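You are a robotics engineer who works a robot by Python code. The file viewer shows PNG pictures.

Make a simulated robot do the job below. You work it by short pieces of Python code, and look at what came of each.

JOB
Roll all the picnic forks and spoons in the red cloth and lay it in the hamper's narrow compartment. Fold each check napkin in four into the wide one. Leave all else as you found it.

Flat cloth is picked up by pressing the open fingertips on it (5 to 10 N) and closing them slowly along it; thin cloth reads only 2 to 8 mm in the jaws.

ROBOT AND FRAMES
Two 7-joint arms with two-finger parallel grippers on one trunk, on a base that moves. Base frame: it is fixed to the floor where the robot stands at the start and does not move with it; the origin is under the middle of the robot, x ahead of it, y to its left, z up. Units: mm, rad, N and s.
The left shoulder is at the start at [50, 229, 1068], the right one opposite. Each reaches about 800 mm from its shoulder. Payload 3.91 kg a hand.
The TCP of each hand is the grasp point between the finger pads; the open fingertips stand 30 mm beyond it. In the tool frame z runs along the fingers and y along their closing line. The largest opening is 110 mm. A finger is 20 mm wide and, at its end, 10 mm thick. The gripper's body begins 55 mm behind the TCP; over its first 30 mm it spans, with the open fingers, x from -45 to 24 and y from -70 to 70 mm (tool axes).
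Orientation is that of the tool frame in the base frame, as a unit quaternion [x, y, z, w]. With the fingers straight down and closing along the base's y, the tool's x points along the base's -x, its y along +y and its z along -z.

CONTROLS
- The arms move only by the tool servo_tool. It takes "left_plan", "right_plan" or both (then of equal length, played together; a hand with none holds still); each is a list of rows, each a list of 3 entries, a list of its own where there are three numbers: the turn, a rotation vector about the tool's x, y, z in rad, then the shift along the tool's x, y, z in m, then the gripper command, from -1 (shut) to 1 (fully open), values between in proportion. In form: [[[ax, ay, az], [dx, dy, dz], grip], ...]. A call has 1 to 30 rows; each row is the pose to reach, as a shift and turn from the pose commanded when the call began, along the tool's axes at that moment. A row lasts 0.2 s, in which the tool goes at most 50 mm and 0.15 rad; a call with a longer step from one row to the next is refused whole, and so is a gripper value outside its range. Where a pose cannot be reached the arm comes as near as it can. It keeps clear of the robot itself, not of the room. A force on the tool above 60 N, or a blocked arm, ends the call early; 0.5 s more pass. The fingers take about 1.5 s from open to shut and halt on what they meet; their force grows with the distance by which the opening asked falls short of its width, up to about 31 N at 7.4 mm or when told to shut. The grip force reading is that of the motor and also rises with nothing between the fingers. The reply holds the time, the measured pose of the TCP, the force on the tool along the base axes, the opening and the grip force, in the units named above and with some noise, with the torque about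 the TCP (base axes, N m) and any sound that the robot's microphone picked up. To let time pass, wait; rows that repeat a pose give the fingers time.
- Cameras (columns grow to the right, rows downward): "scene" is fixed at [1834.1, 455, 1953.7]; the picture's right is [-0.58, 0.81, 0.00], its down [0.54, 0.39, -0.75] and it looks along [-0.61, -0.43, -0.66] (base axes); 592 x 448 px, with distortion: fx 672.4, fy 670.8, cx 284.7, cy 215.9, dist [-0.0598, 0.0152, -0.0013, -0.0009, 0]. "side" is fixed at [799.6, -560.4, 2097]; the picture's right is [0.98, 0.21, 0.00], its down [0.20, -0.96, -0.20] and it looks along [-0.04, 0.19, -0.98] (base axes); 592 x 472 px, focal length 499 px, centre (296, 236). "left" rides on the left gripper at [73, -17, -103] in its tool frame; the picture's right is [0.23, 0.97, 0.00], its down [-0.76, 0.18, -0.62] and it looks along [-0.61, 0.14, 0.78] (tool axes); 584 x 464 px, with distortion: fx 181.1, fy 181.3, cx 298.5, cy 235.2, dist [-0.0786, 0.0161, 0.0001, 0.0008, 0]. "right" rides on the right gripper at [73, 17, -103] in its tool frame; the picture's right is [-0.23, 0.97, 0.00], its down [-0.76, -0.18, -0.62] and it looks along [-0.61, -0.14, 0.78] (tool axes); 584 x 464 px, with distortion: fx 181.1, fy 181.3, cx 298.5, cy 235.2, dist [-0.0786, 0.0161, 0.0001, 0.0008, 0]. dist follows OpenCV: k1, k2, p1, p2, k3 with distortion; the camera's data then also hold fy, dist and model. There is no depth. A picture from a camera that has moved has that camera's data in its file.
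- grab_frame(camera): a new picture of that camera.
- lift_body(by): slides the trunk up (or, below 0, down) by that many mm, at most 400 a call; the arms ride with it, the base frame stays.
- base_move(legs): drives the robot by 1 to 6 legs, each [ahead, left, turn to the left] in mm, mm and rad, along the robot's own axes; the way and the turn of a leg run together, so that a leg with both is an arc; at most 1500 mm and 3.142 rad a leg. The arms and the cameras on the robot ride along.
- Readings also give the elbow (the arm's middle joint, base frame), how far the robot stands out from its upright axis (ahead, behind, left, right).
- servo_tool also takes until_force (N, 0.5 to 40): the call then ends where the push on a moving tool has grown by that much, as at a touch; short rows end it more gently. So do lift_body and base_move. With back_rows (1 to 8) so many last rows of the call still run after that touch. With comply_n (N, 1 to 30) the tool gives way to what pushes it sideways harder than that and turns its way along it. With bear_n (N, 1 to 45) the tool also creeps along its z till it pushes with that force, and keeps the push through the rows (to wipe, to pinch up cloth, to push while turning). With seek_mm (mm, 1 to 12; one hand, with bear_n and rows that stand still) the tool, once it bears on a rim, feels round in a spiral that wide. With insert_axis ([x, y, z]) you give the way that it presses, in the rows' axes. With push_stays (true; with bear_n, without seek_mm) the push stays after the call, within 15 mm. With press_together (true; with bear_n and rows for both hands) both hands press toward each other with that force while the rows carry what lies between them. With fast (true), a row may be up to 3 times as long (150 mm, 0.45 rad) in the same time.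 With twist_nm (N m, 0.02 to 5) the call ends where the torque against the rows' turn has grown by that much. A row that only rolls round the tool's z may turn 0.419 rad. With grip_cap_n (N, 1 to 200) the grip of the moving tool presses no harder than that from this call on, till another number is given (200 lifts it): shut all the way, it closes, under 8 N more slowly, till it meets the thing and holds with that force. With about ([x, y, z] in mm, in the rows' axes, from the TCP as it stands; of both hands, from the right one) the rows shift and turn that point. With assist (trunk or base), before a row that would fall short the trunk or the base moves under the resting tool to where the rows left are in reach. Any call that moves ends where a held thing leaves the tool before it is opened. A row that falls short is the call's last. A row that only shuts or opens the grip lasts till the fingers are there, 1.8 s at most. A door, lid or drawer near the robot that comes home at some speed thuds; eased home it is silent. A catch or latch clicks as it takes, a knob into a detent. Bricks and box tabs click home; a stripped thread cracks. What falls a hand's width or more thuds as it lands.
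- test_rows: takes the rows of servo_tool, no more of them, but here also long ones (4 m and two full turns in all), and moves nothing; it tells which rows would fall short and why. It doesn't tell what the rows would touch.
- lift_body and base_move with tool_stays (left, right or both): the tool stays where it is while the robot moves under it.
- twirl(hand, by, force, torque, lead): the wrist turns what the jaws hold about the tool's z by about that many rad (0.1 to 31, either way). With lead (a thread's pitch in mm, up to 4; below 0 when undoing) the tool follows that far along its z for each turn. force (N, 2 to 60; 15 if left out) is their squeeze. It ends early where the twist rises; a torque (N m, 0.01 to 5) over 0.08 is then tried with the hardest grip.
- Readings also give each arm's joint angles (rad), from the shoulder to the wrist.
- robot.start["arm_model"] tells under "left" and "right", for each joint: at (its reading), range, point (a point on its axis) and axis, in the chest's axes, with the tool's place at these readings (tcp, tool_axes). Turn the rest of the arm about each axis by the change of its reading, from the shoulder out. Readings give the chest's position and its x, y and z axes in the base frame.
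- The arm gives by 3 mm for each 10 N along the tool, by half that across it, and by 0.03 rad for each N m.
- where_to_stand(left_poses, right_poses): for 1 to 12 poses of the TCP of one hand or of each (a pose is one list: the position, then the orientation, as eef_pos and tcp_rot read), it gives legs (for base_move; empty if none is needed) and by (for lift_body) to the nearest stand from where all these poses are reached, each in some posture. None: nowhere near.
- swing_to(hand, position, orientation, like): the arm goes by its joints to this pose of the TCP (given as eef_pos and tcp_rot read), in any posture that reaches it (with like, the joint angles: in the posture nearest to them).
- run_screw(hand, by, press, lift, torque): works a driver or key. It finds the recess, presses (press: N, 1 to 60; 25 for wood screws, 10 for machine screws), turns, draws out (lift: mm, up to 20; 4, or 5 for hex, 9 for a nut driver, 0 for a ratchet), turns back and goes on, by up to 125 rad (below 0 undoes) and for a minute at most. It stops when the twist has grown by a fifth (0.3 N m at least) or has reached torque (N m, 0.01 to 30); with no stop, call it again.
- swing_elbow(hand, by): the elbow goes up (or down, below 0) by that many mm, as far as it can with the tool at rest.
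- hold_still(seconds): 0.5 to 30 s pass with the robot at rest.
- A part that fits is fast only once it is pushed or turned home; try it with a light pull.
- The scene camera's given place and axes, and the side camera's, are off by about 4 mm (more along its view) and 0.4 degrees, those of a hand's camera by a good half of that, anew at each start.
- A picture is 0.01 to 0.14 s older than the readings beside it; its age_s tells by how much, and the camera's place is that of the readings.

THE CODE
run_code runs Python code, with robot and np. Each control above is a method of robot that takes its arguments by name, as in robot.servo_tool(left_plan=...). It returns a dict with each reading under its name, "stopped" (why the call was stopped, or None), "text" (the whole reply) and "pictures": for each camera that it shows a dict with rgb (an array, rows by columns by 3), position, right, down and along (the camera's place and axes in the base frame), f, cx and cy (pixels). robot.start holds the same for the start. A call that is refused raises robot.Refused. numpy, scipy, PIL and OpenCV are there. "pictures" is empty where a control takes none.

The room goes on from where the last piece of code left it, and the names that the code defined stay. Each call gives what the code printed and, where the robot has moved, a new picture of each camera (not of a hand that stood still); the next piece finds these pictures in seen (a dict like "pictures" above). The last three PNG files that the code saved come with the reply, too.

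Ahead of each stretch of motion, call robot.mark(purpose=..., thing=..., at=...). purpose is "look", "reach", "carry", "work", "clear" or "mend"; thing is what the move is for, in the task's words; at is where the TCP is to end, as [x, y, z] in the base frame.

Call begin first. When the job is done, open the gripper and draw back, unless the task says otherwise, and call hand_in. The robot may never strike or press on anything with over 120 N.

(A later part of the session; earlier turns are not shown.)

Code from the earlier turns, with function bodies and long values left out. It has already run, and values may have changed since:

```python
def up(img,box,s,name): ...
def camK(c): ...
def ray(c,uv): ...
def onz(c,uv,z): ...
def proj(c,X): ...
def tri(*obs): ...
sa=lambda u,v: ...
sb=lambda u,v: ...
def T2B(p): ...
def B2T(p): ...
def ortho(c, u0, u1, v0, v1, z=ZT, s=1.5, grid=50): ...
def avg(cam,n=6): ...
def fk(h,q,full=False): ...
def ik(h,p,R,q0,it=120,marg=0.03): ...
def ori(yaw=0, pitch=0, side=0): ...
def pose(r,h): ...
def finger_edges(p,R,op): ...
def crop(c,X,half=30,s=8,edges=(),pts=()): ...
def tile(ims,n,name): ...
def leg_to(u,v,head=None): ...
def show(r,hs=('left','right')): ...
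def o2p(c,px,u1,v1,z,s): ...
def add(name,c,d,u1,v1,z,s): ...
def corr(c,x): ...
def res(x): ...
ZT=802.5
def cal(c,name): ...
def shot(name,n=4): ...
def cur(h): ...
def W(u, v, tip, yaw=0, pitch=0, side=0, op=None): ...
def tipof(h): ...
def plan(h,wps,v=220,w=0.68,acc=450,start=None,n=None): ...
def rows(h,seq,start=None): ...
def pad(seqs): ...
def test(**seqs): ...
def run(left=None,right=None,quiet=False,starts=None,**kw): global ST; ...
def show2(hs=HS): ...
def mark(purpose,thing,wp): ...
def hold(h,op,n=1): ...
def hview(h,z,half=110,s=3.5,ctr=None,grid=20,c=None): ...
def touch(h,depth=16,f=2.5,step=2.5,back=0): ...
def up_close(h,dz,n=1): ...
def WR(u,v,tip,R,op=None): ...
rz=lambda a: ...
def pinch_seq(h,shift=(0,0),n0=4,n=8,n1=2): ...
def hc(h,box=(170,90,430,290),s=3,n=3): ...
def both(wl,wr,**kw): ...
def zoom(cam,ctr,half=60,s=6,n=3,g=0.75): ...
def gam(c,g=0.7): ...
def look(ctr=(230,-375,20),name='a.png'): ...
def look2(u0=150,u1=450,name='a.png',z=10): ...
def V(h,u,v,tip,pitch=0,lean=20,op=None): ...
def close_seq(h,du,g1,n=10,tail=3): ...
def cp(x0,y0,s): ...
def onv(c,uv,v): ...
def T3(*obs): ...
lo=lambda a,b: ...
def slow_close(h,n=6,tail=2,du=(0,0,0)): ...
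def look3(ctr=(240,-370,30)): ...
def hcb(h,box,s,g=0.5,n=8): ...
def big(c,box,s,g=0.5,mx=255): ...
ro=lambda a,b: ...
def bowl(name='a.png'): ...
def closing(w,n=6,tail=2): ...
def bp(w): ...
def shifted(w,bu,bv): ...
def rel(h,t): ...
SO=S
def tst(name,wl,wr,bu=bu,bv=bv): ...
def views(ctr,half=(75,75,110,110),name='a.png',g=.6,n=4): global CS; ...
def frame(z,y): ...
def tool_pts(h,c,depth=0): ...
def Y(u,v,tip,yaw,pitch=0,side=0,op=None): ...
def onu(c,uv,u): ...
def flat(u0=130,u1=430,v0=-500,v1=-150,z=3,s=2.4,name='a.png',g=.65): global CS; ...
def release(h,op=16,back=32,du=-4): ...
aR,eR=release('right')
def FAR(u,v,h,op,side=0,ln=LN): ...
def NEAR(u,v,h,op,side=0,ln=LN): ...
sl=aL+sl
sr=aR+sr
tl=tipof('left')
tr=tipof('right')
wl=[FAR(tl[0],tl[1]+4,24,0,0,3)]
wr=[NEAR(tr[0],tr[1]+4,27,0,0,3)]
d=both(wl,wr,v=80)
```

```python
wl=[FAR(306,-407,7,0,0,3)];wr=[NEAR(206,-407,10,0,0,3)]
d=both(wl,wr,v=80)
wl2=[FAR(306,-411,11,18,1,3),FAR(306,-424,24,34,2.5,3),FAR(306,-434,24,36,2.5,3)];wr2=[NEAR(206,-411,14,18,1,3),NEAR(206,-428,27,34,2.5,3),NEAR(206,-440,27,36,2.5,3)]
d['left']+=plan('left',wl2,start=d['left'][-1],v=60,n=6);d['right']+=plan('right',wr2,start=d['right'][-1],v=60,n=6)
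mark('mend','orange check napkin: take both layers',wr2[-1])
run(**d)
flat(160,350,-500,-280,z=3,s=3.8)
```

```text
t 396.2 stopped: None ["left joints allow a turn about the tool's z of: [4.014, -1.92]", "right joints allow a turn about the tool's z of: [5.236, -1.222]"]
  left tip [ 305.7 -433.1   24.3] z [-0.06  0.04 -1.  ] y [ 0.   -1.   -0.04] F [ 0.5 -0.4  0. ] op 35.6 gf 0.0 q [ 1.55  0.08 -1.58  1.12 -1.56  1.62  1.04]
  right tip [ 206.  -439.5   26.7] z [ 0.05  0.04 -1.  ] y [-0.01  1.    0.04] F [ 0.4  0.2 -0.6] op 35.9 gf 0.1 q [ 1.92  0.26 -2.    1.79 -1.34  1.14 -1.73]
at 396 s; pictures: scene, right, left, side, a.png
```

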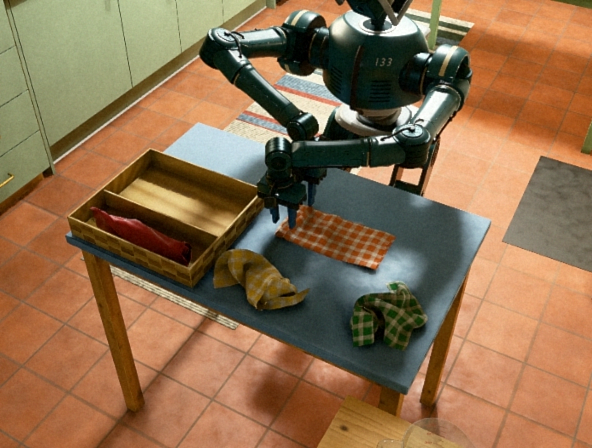

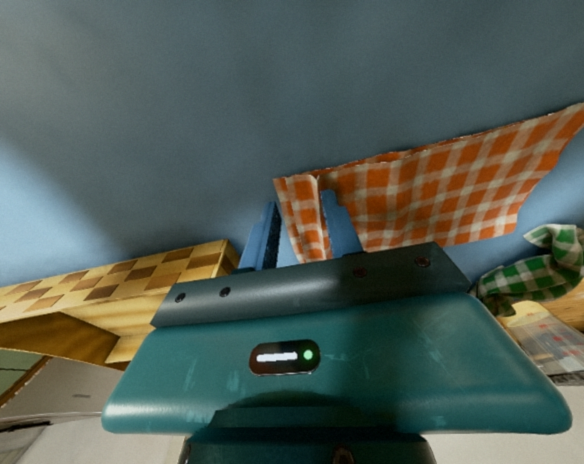

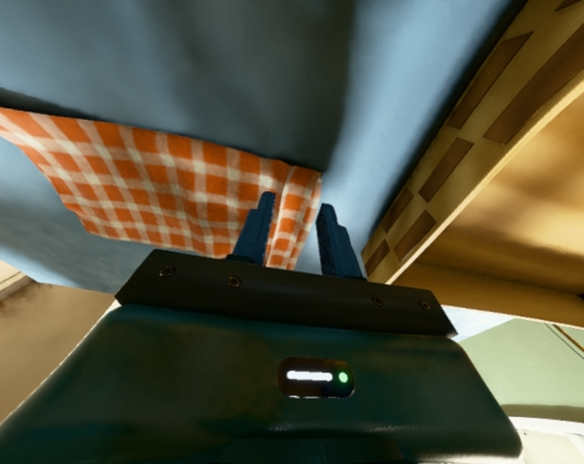

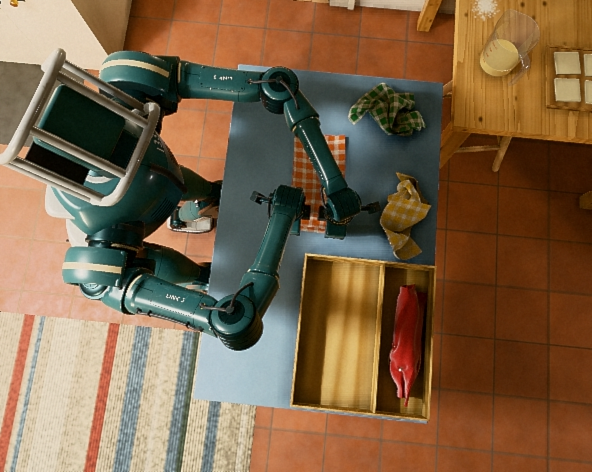

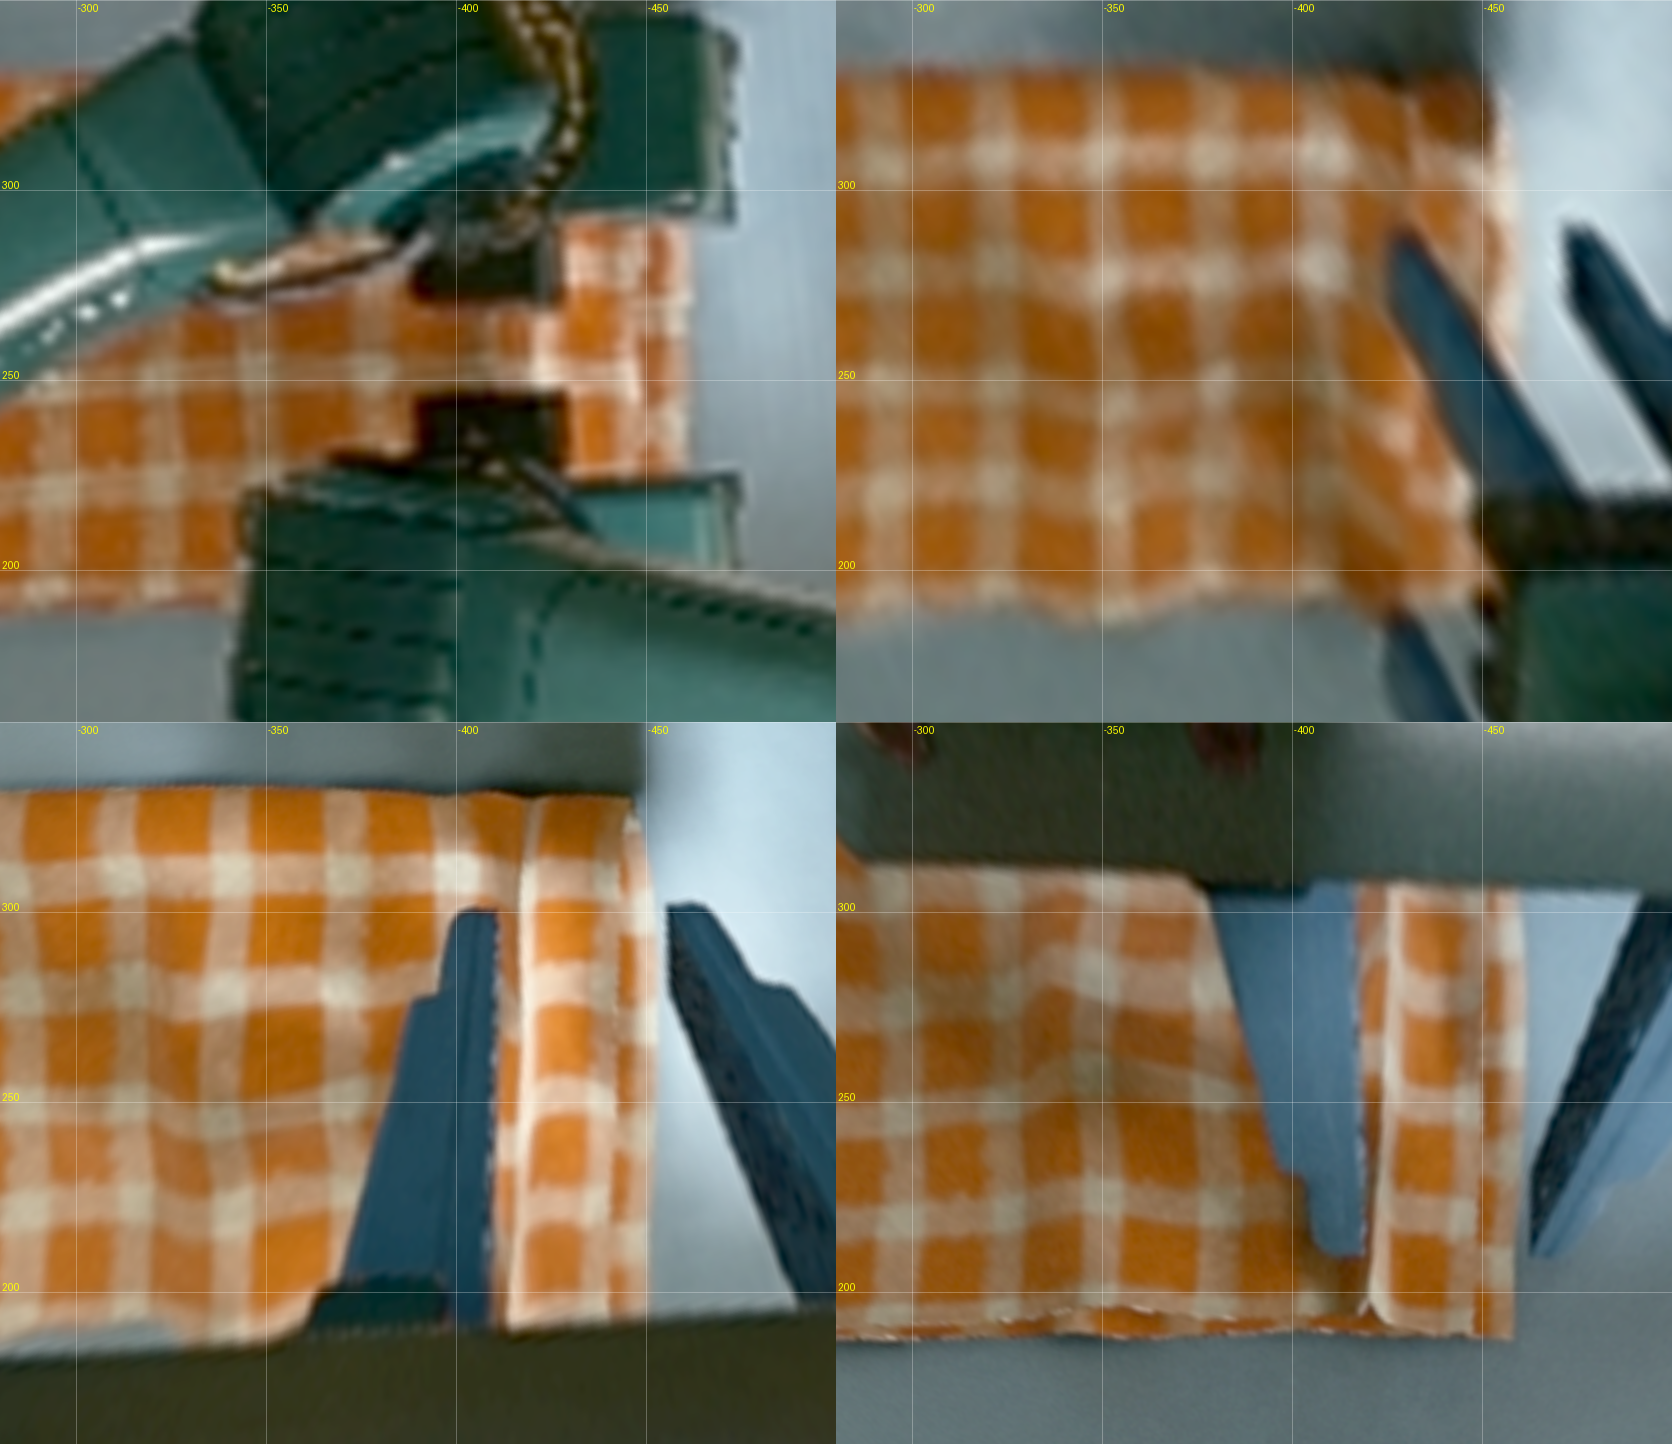

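```python
wl=[FAR(306,-424.5,2.5,38,1.8,3)];wr=[NEAR(206,-433.5,5.5,38,1.8,3)]
d=both(wl,wr,v=70)
mark('mend','orange check napkin: take both layers',wr[-1])
run(**d,quiet=True)
run(left=pinch_seq('left',(0,16),n0=3),right=pinch_seq('right',(0,16),n0=3),bear_n=7)
tile([hcb('left',(190,90,410,280),3.6,g=.6,n=2),hcb('right',(190,90,410,280),3.6,g=.6,n=2),zoom('scene',(255,-420,10),45,8,n=3,g=.6),ortho(gam(shot('side',4)),150,360,-500,-160,z=ZT+4,s=2.3)],2,'a.png')
```

```text
t 400.2 stopped: None ["left joints allow a turn about the tool's z of: [4.014, -1.92]", "right joints allow a turn about the tool's z of: [5.061, -1.222]"]
  left tip [ 305.9 -409.7   -1.2] z [-0.04  0.03 -1.  ] y [-0.   -1.   -0.03] F [-0.2 -1.9  5.9] op 7.8 gf 30.4 q [ 1.5   0.16 -1.6   1.19 -1.6   1.56  1.03]
  right tip [ 206.5 -417.7    1.9] z [ 0.06  0.03 -1.  ] y [-0.    1.    0.03] F [ 0.2 -1.9  7.6] op 3.6 gf 30.8 q [ 1.87  0.18 -2.03  1.73 -1.38  1.1  -1.69]
at 400 s; pictures: scene, right, left, side, a.png
```

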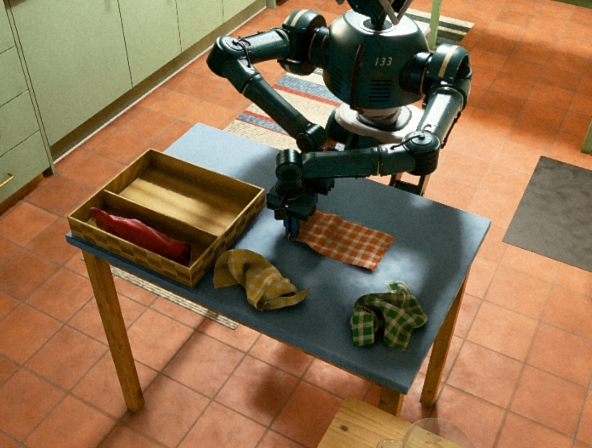

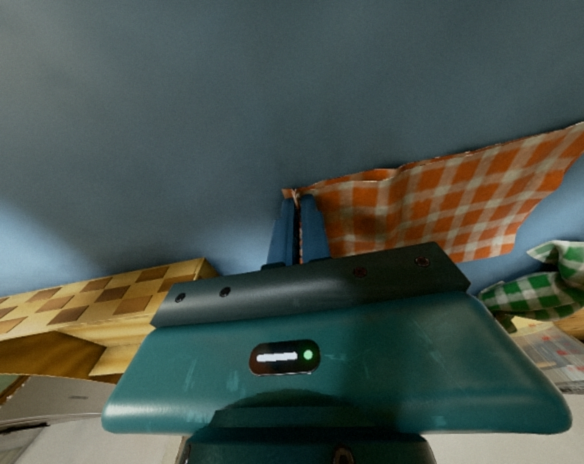

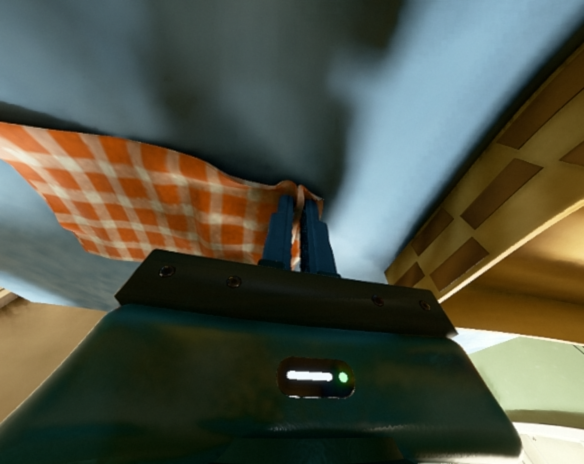

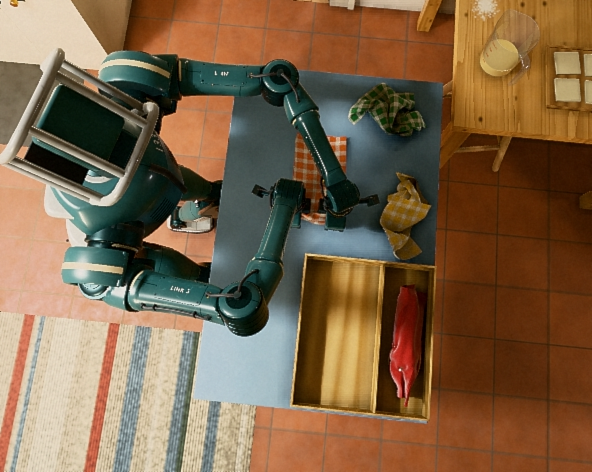

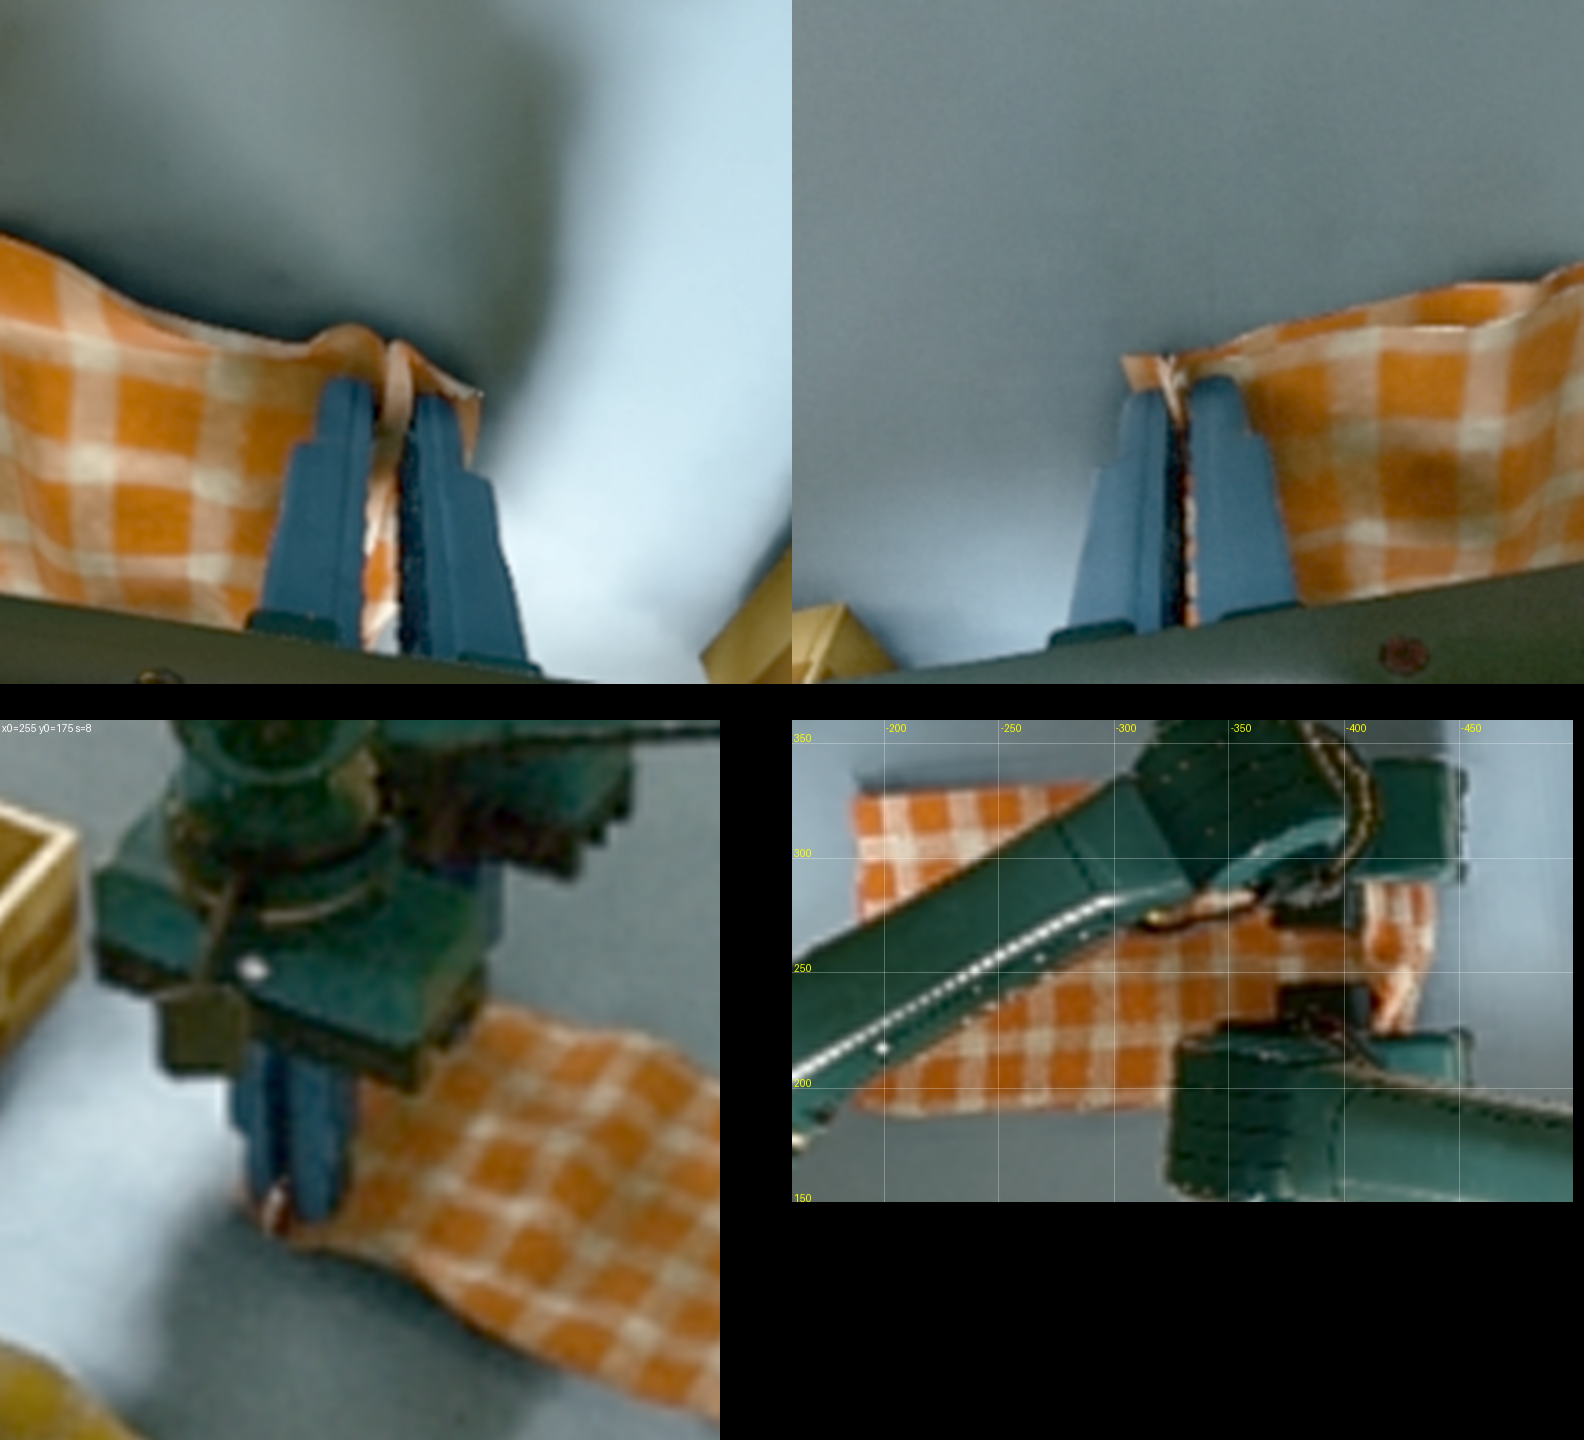

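```python
arc=[(-408,30),(-382,64),(-330,86),(-275,66),(-233,16)]
wl=[FAR(306+i*.6,v+7-i*.5,h-3,0,1,3) for i,(v,h) in enumerate(arc)]
wr=[NEAR(206.5+i*.6,v,h,0,1,3+2*i) for i,(v,h) in enumerate(arc)]
d=both(wl,wr,v=110,acc=300);test(**d)
mark('work','orange check napkin: second fold',wr[-1])
run(**d)
tile([hcb('left',(170,70,430,280),3.2,g=.6,n=2),hcb('right',(170,70,430,280),3.2,g=.6,n=2),zoom('scene',(255,-260,10),45,8,n=3,g=.6),ortho(gam(shot('side',4)),150,360,-400,-160,z=ZT+8,s=3.3)],2,'a.png')
```

```text
13 rows: every row is in reach
t 403.3 stopped: None ["left joints allow a turn about the tool's z of: [3.665, -2.094]", "right joints allow a turn about the tool's z of: [4.538, -1.222]"]
  left tip [ 308.2 -226.8   10.1] z [-0.06  0.02 -1.  ] y [ 0.   -1.   -0.02] F [-0.7 -0.5  0.3] op 7.5 gf 29.5 q [ 1.51  0.64 -1.56  1.44 -1.58  1.59  0.8 ]
  right tip [ 209.9 -232.9   13. ] z [ 0.19  0.02 -0.98] y [0.01 1.   0.02] F [ 1.5  0.1 -0.3] op 3.6 gf 31.3 q [ 1.82 -0.4  -1.96  1.14 -1.34  1.2  -1.64]
at 403 s; pictures: scene, right, left, side, a.png
```

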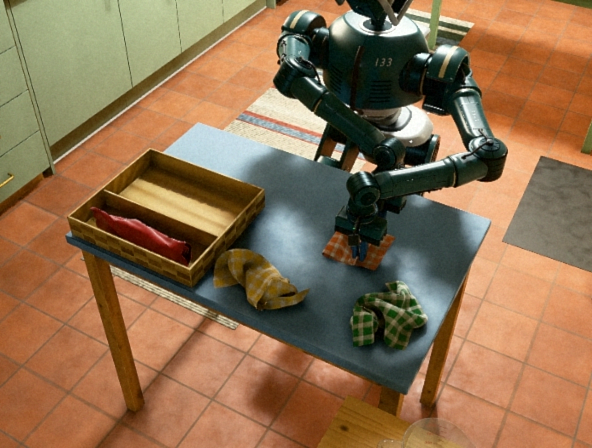

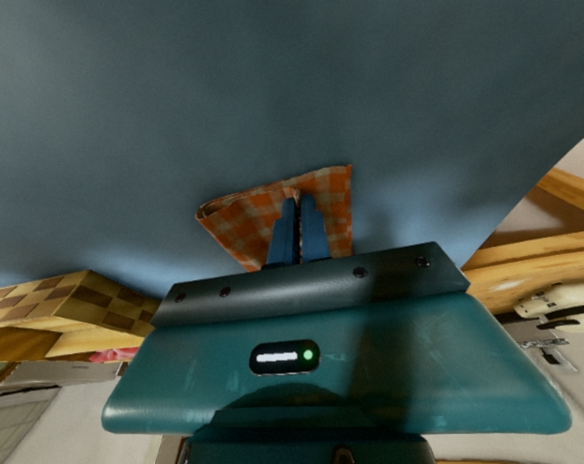

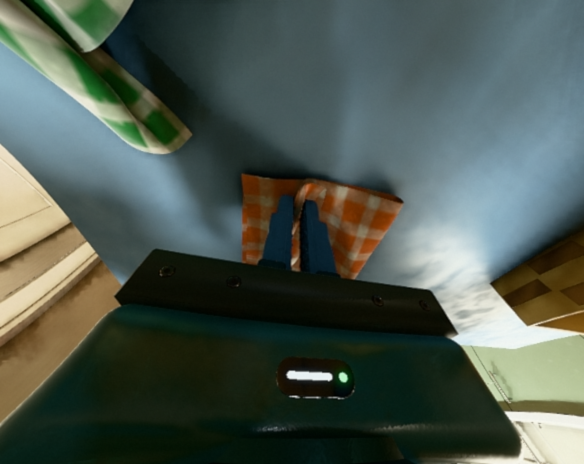

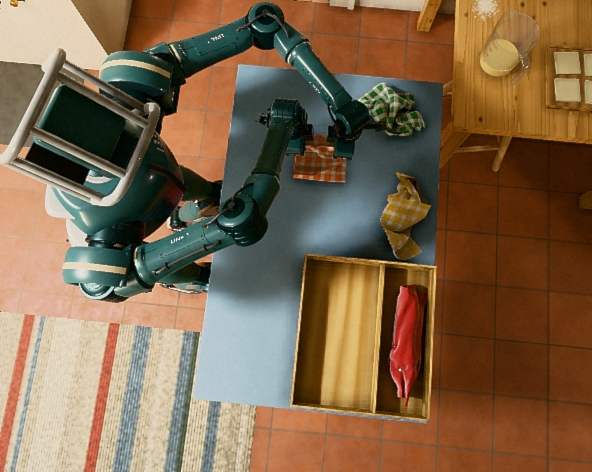

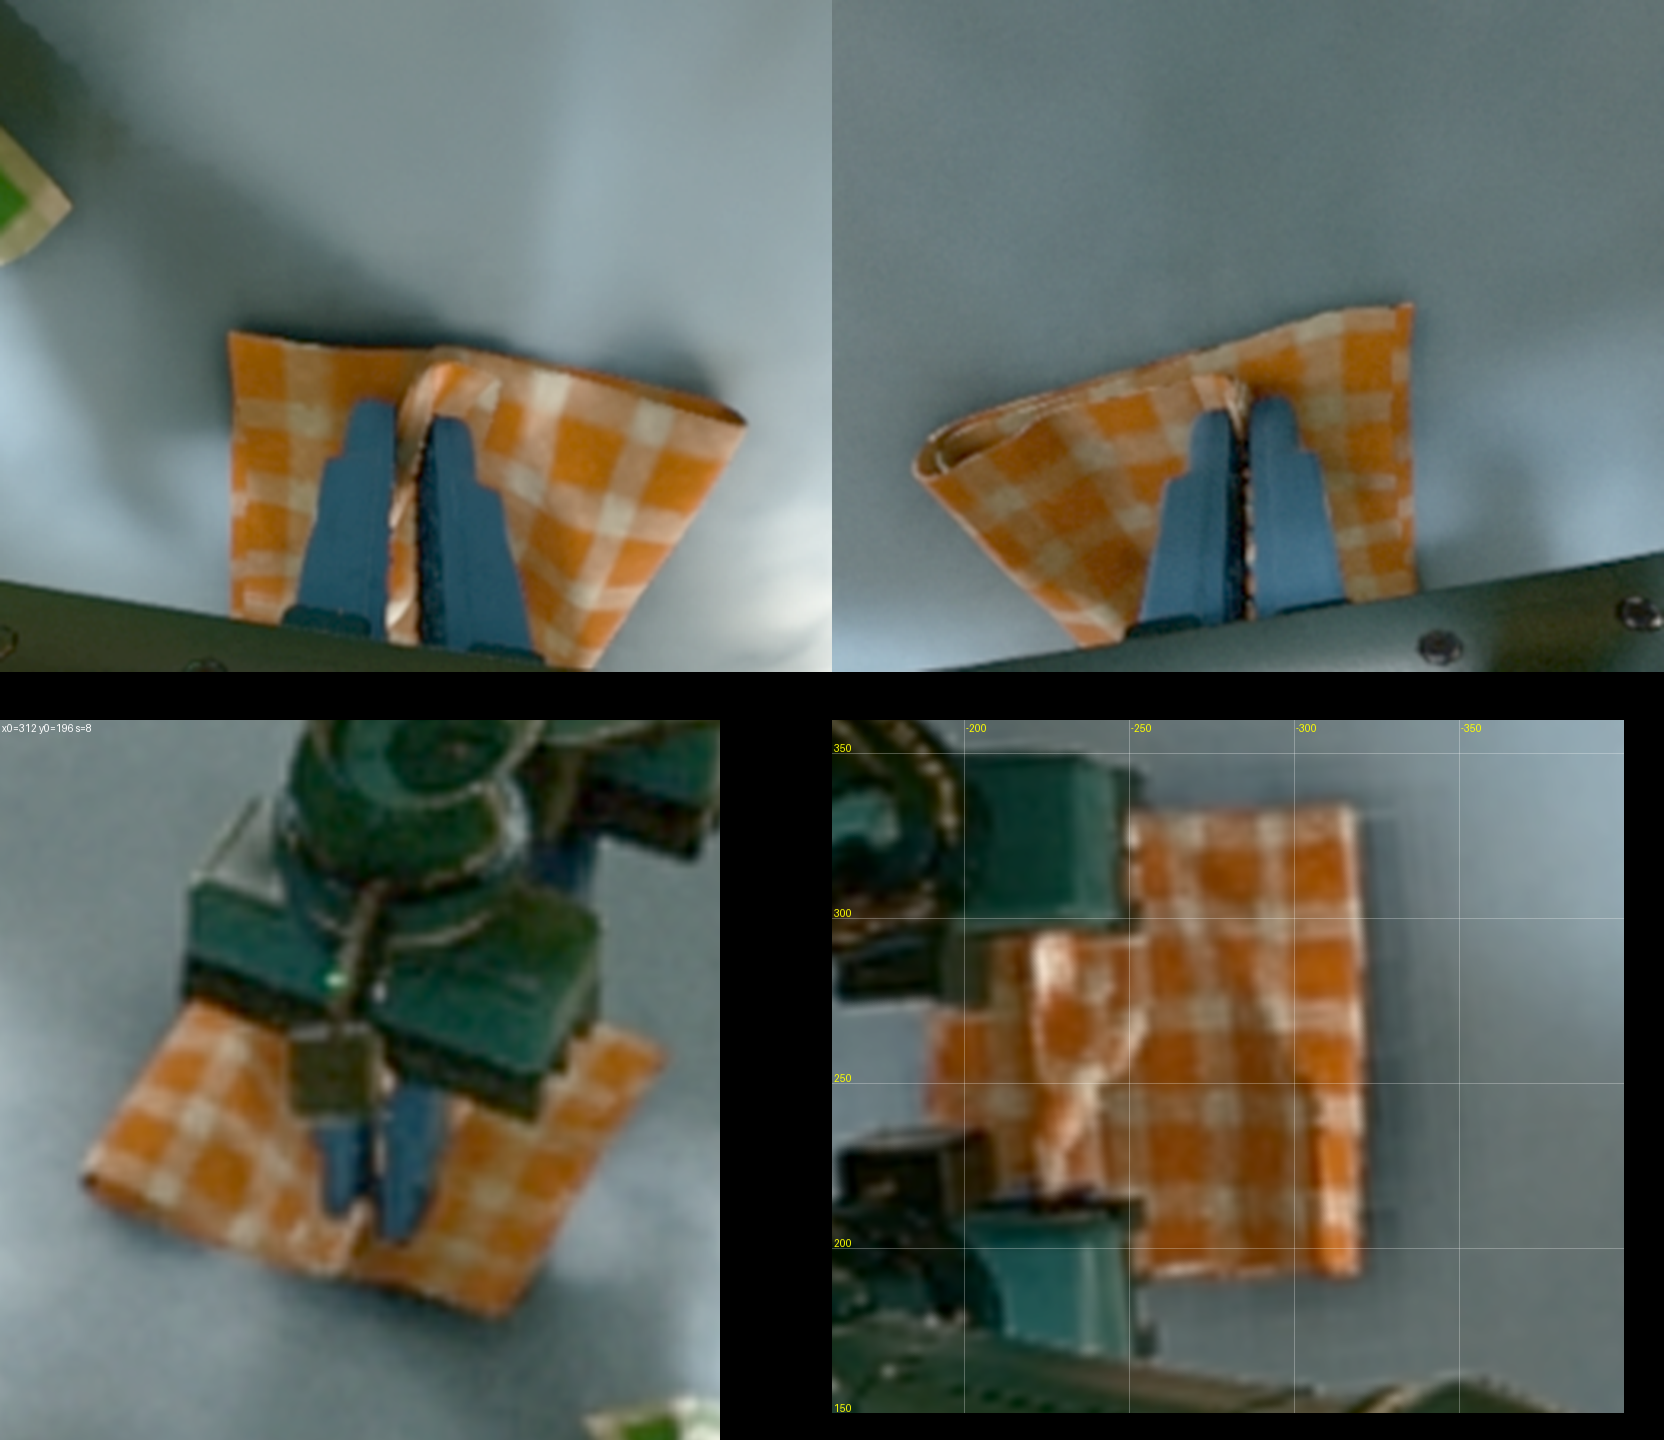

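```python
tl=tipof('left');tr=tipof('right')
sl=plan('left',[FAR(308.5,tl[1]+17,12,40,5,3)],v=40,n=4);sr=plan('right',[NEAR(209.5,tr[1]+18,15,40,6,11)],v=40,n=4)
test(left=sl,right=sr)
mark('work','orange check napkin: lay the hem flat',sr[-1])
run(left=sl,right=sr)
def hv(name='a.png',ctr=(255,-260,10)):
    tile([hcb('left',(170,70,430,280),3.2,g=.6,n=2),hcb('right',(170,70,430,280),3.2,g=.6,n=2),zoom('scene',ctr,45,8,n=3,g=.6),ortho(gam(shot('side',4)),ctr[0]-105,ctr[0]+105,ctr[1]-120,ctr[1]+120,z=ZT+8,s=3.3)],2,name)
hv()
```

```text
4 rows: every row is in reach
t 404.7 stopped: None ["left joints allow a turn about the tool's z of: [3.665, -2.094]", "right joints allow a turn about the tool's z of: [4.538, -1.396]"]
  left tip [ 308.7 -210.    12. ] z [-0.05  0.09 -0.99] y [ 0.   -1.   -0.09] F [ 0.5 -0.5  0.2] op 39.5 gf 0.1 q [ 1.53  0.65 -1.59  1.45 -1.63  1.62  0.81]
  right tip [ 209.  -214.3   14.7] z [ 0.19  0.1  -0.98] y [-0.    0.99  0.1 ] F [ 0.6 -0.3 -0.7] op 40.3 gf 0.1 q [ 1.81 -0.4  -1.94  1.14 -1.35  1.14 -1.63]
at 405 s; pictures: scene, right, left, side, a.png
```

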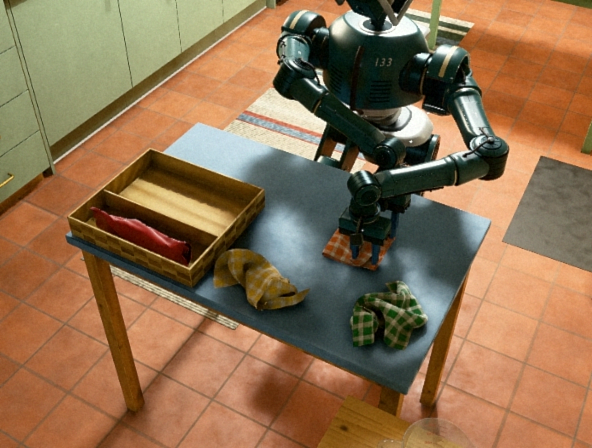

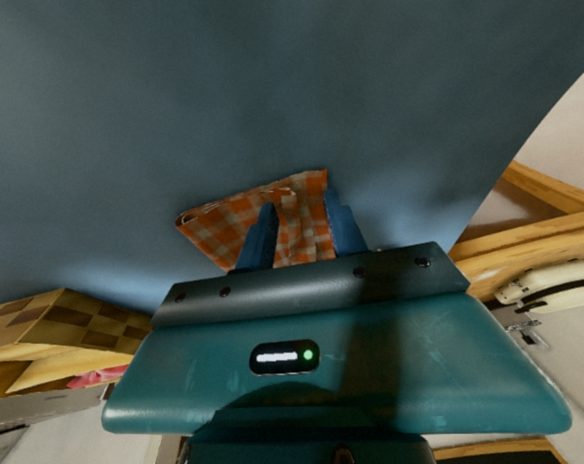

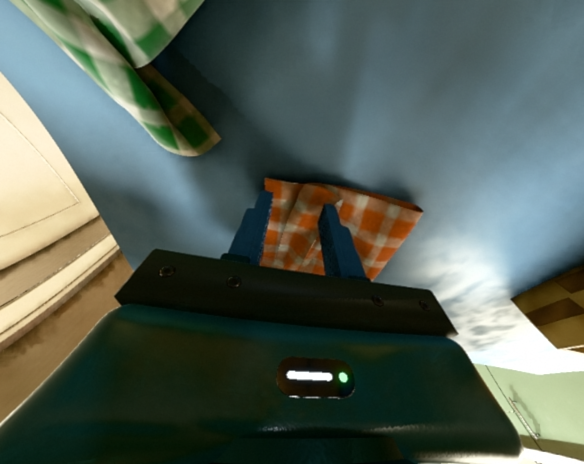

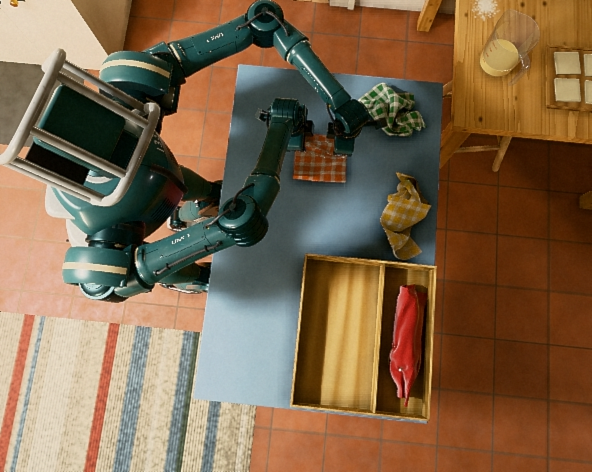

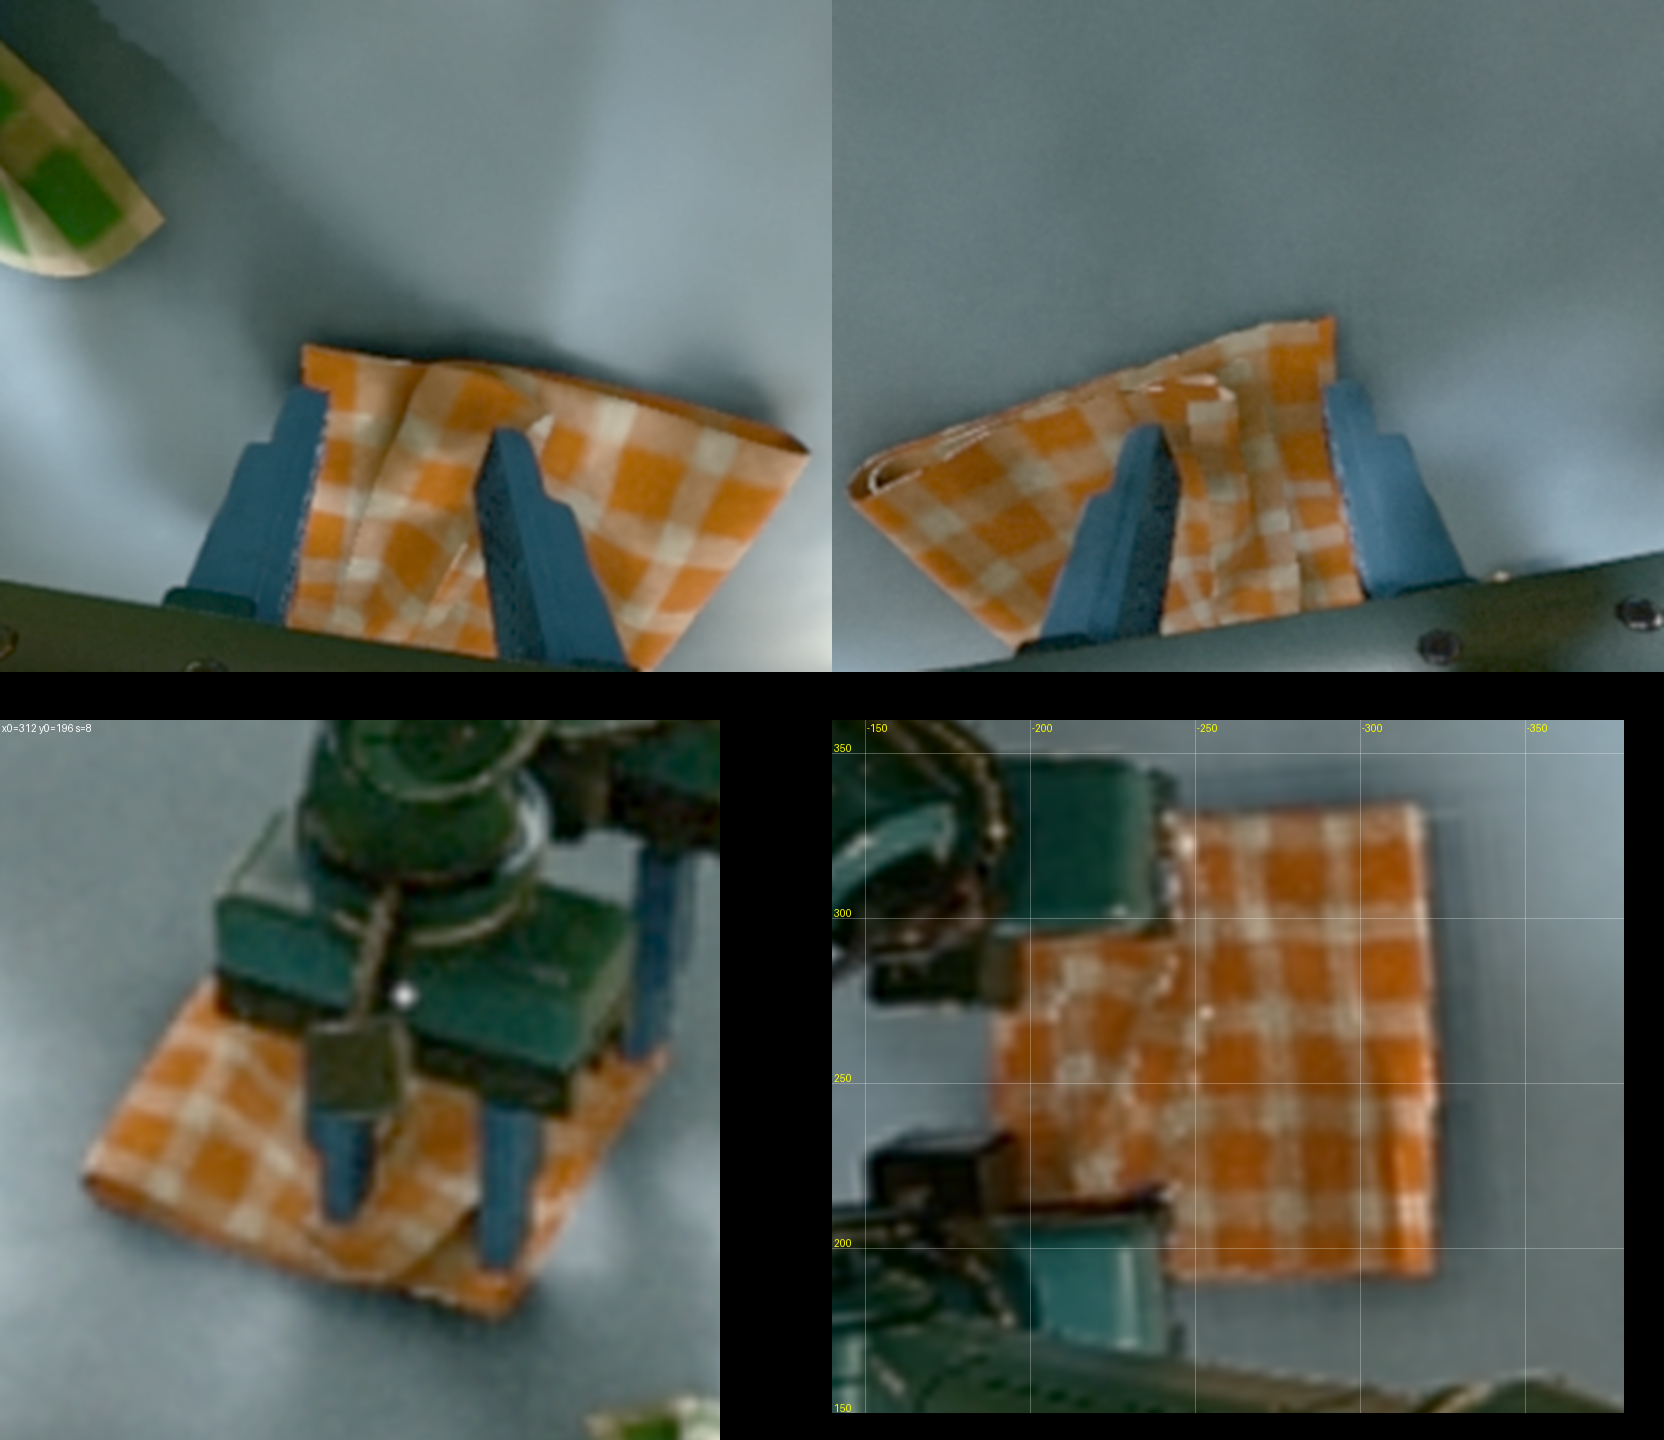

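```python
C=shot('scene',10);Lc=shot('left',4)
tile([ortho(gam(SO,.7),310,560,-200,10,z=ZT+15,s=3.6,grid=50),crop(gam(C,.7),T2B([430,-90,ZT+15]),45,10),crop(gam(Lc,.6),T2B([380,-130,ZT+15]),110,4)],2,'a.png')
```

```text
at 405 s; pictures: a.png
```

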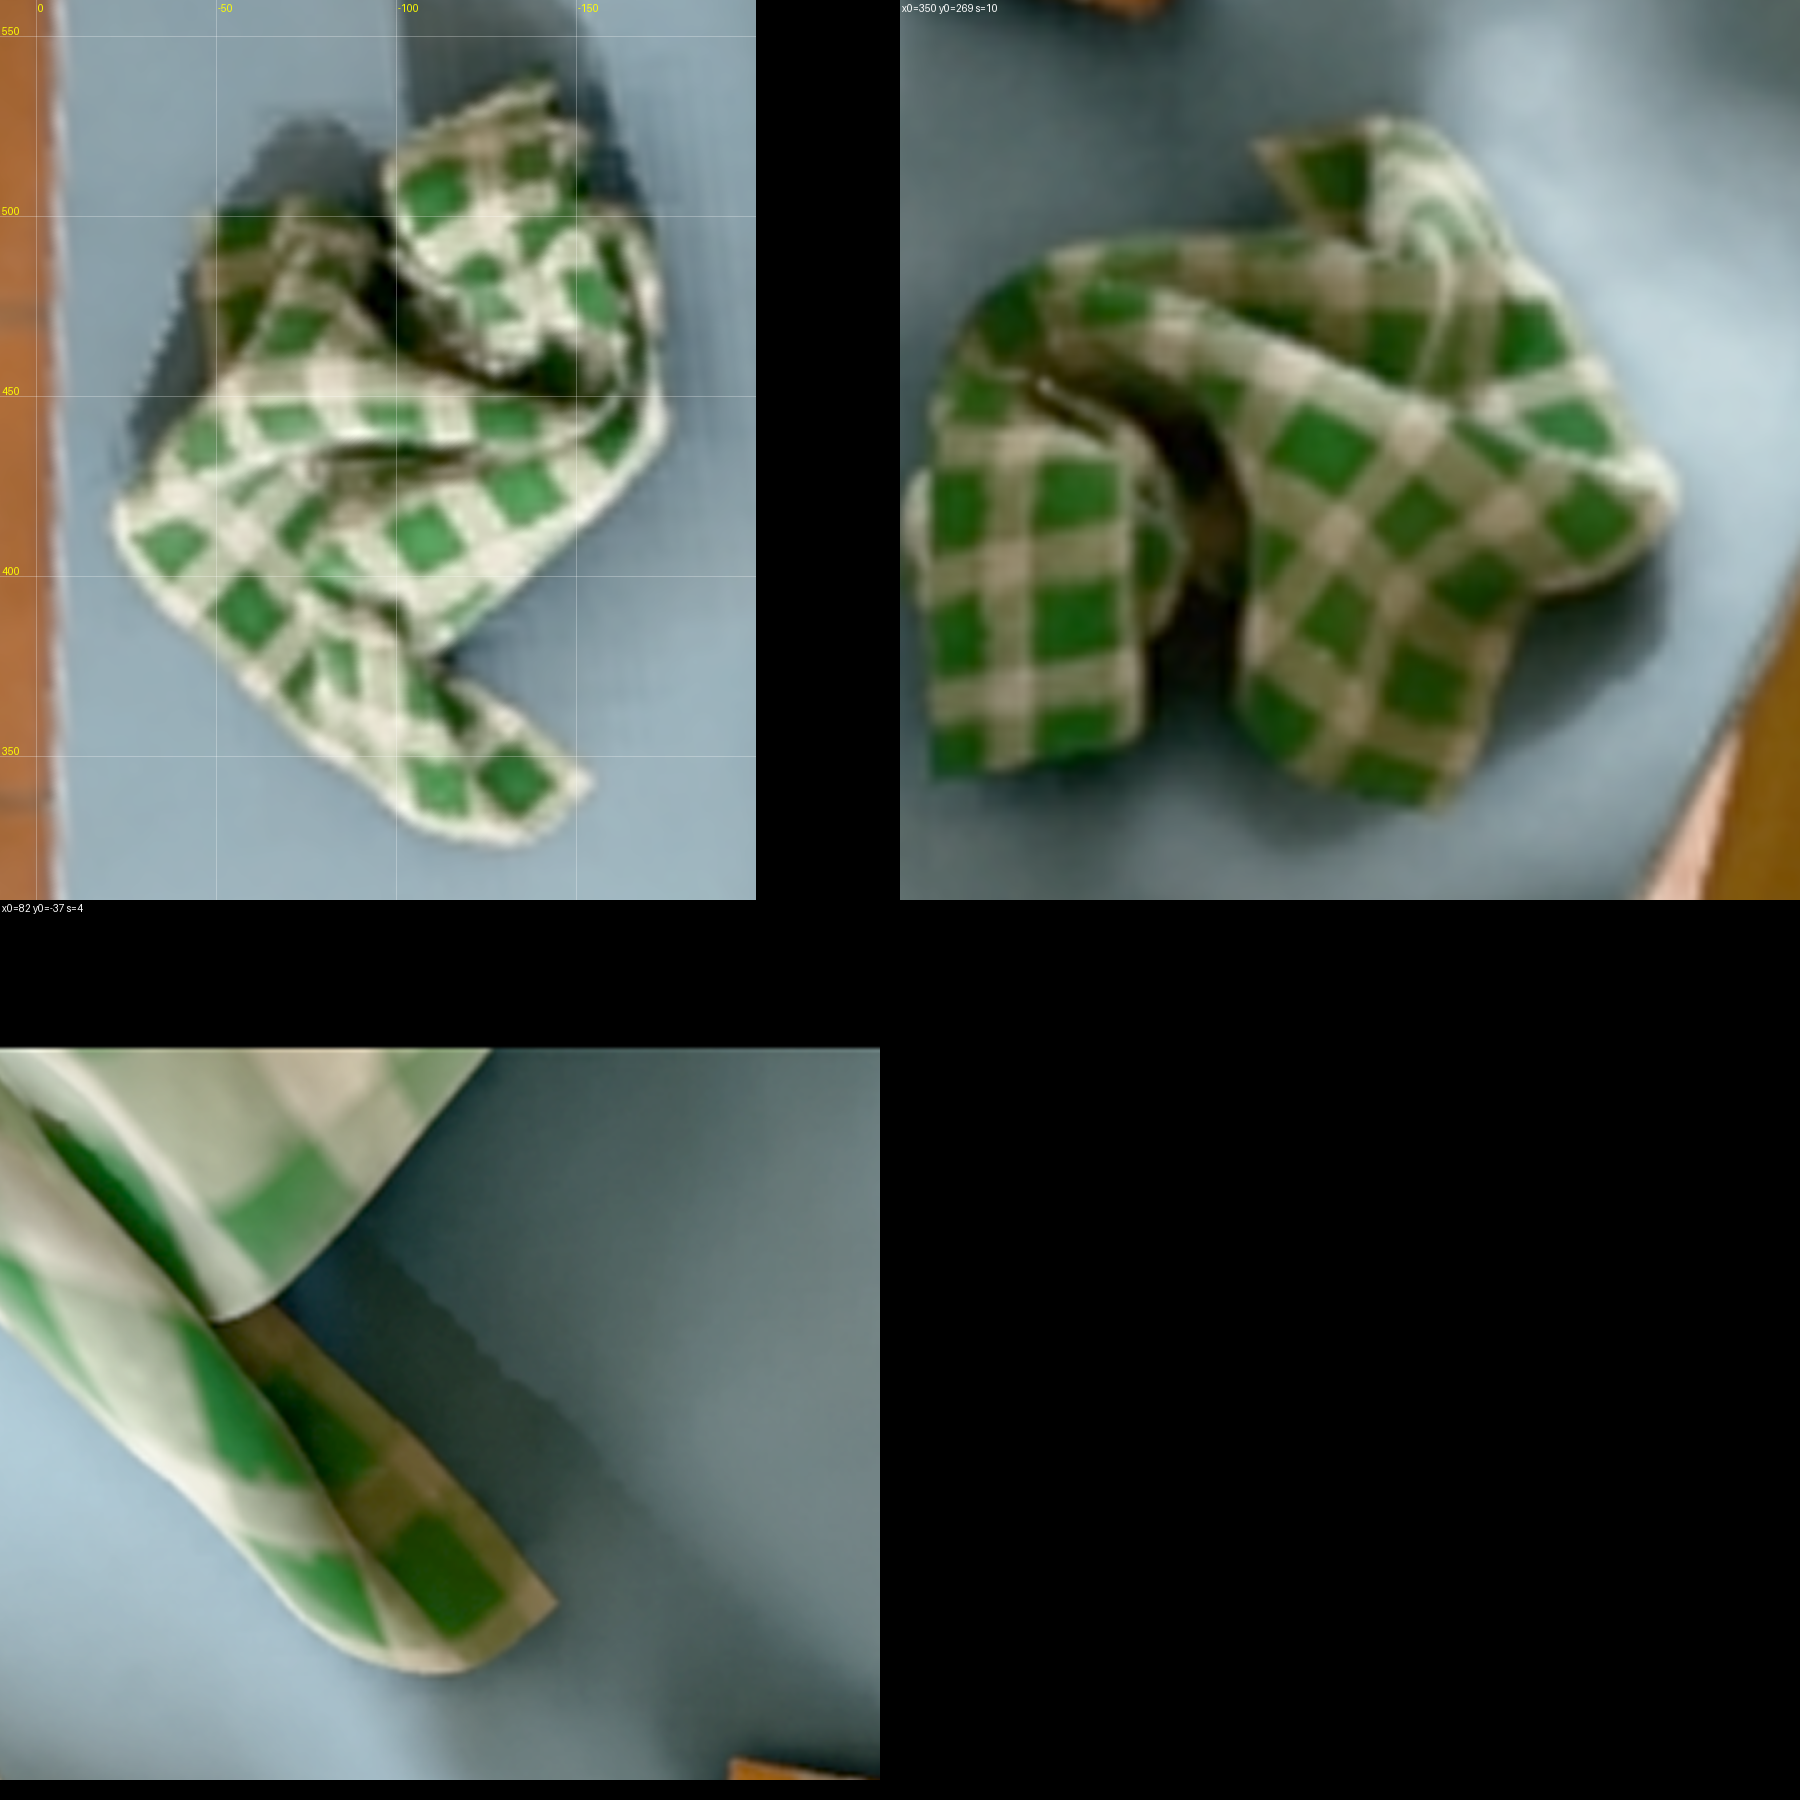

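```python
wl=[FAR(310,-208,45,40,3,3),W(345,-150,85,140,0,0,26)]
wr=[NEAR(210,-218,45,36,8,9),W(250,-300,52,0,2,12,26),W(262,-310,34,0,0,13,26)]
d=both(wl,wr,v=170);test(**d)
mark('reach','folded orange napkin: its crease',wr[-1])
run(**d)
CS={k:shot(k,4 if k in('scene','side') else 2) for k in('side','scene','left','right')}
tile([ortho(gam(c,.65),160,380,-360,-120,z=ZT+7,s=3.5,grid=50) for c in CS.values()],2,'a.png')
```

```text
8 rows: every row is in reach
t 406.7 stopped: None ["left joints allow a turn about the tool's z of: [2.793, -3.142]", "right joints allow a turn about the tool's z of: [5.411, -1.047]"]
  left tip [ 345.  -149.5   84.5] z [-0.   -0.01 -1.  ] y [-0.64 -0.77  0.01] F [ 0.4 -0.4  0.3] op 26.5 gf 0.1 q [ 1.62  0.73 -1.49  1.29 -1.56  1.68 -0.14]
  right tip [ 262.5 -311.    33.7] z [ 0.01  0.22 -0.97] y [0.   0.97 0.22] F [ 0.2 -0.4 -0.3] op 26.0 gf 0.0 q [ 1.74 -0.02 -1.84  1.26 -1.25  1.15 -1.93]
at 407 s; pictures: scene, right, left, side, a.png
```

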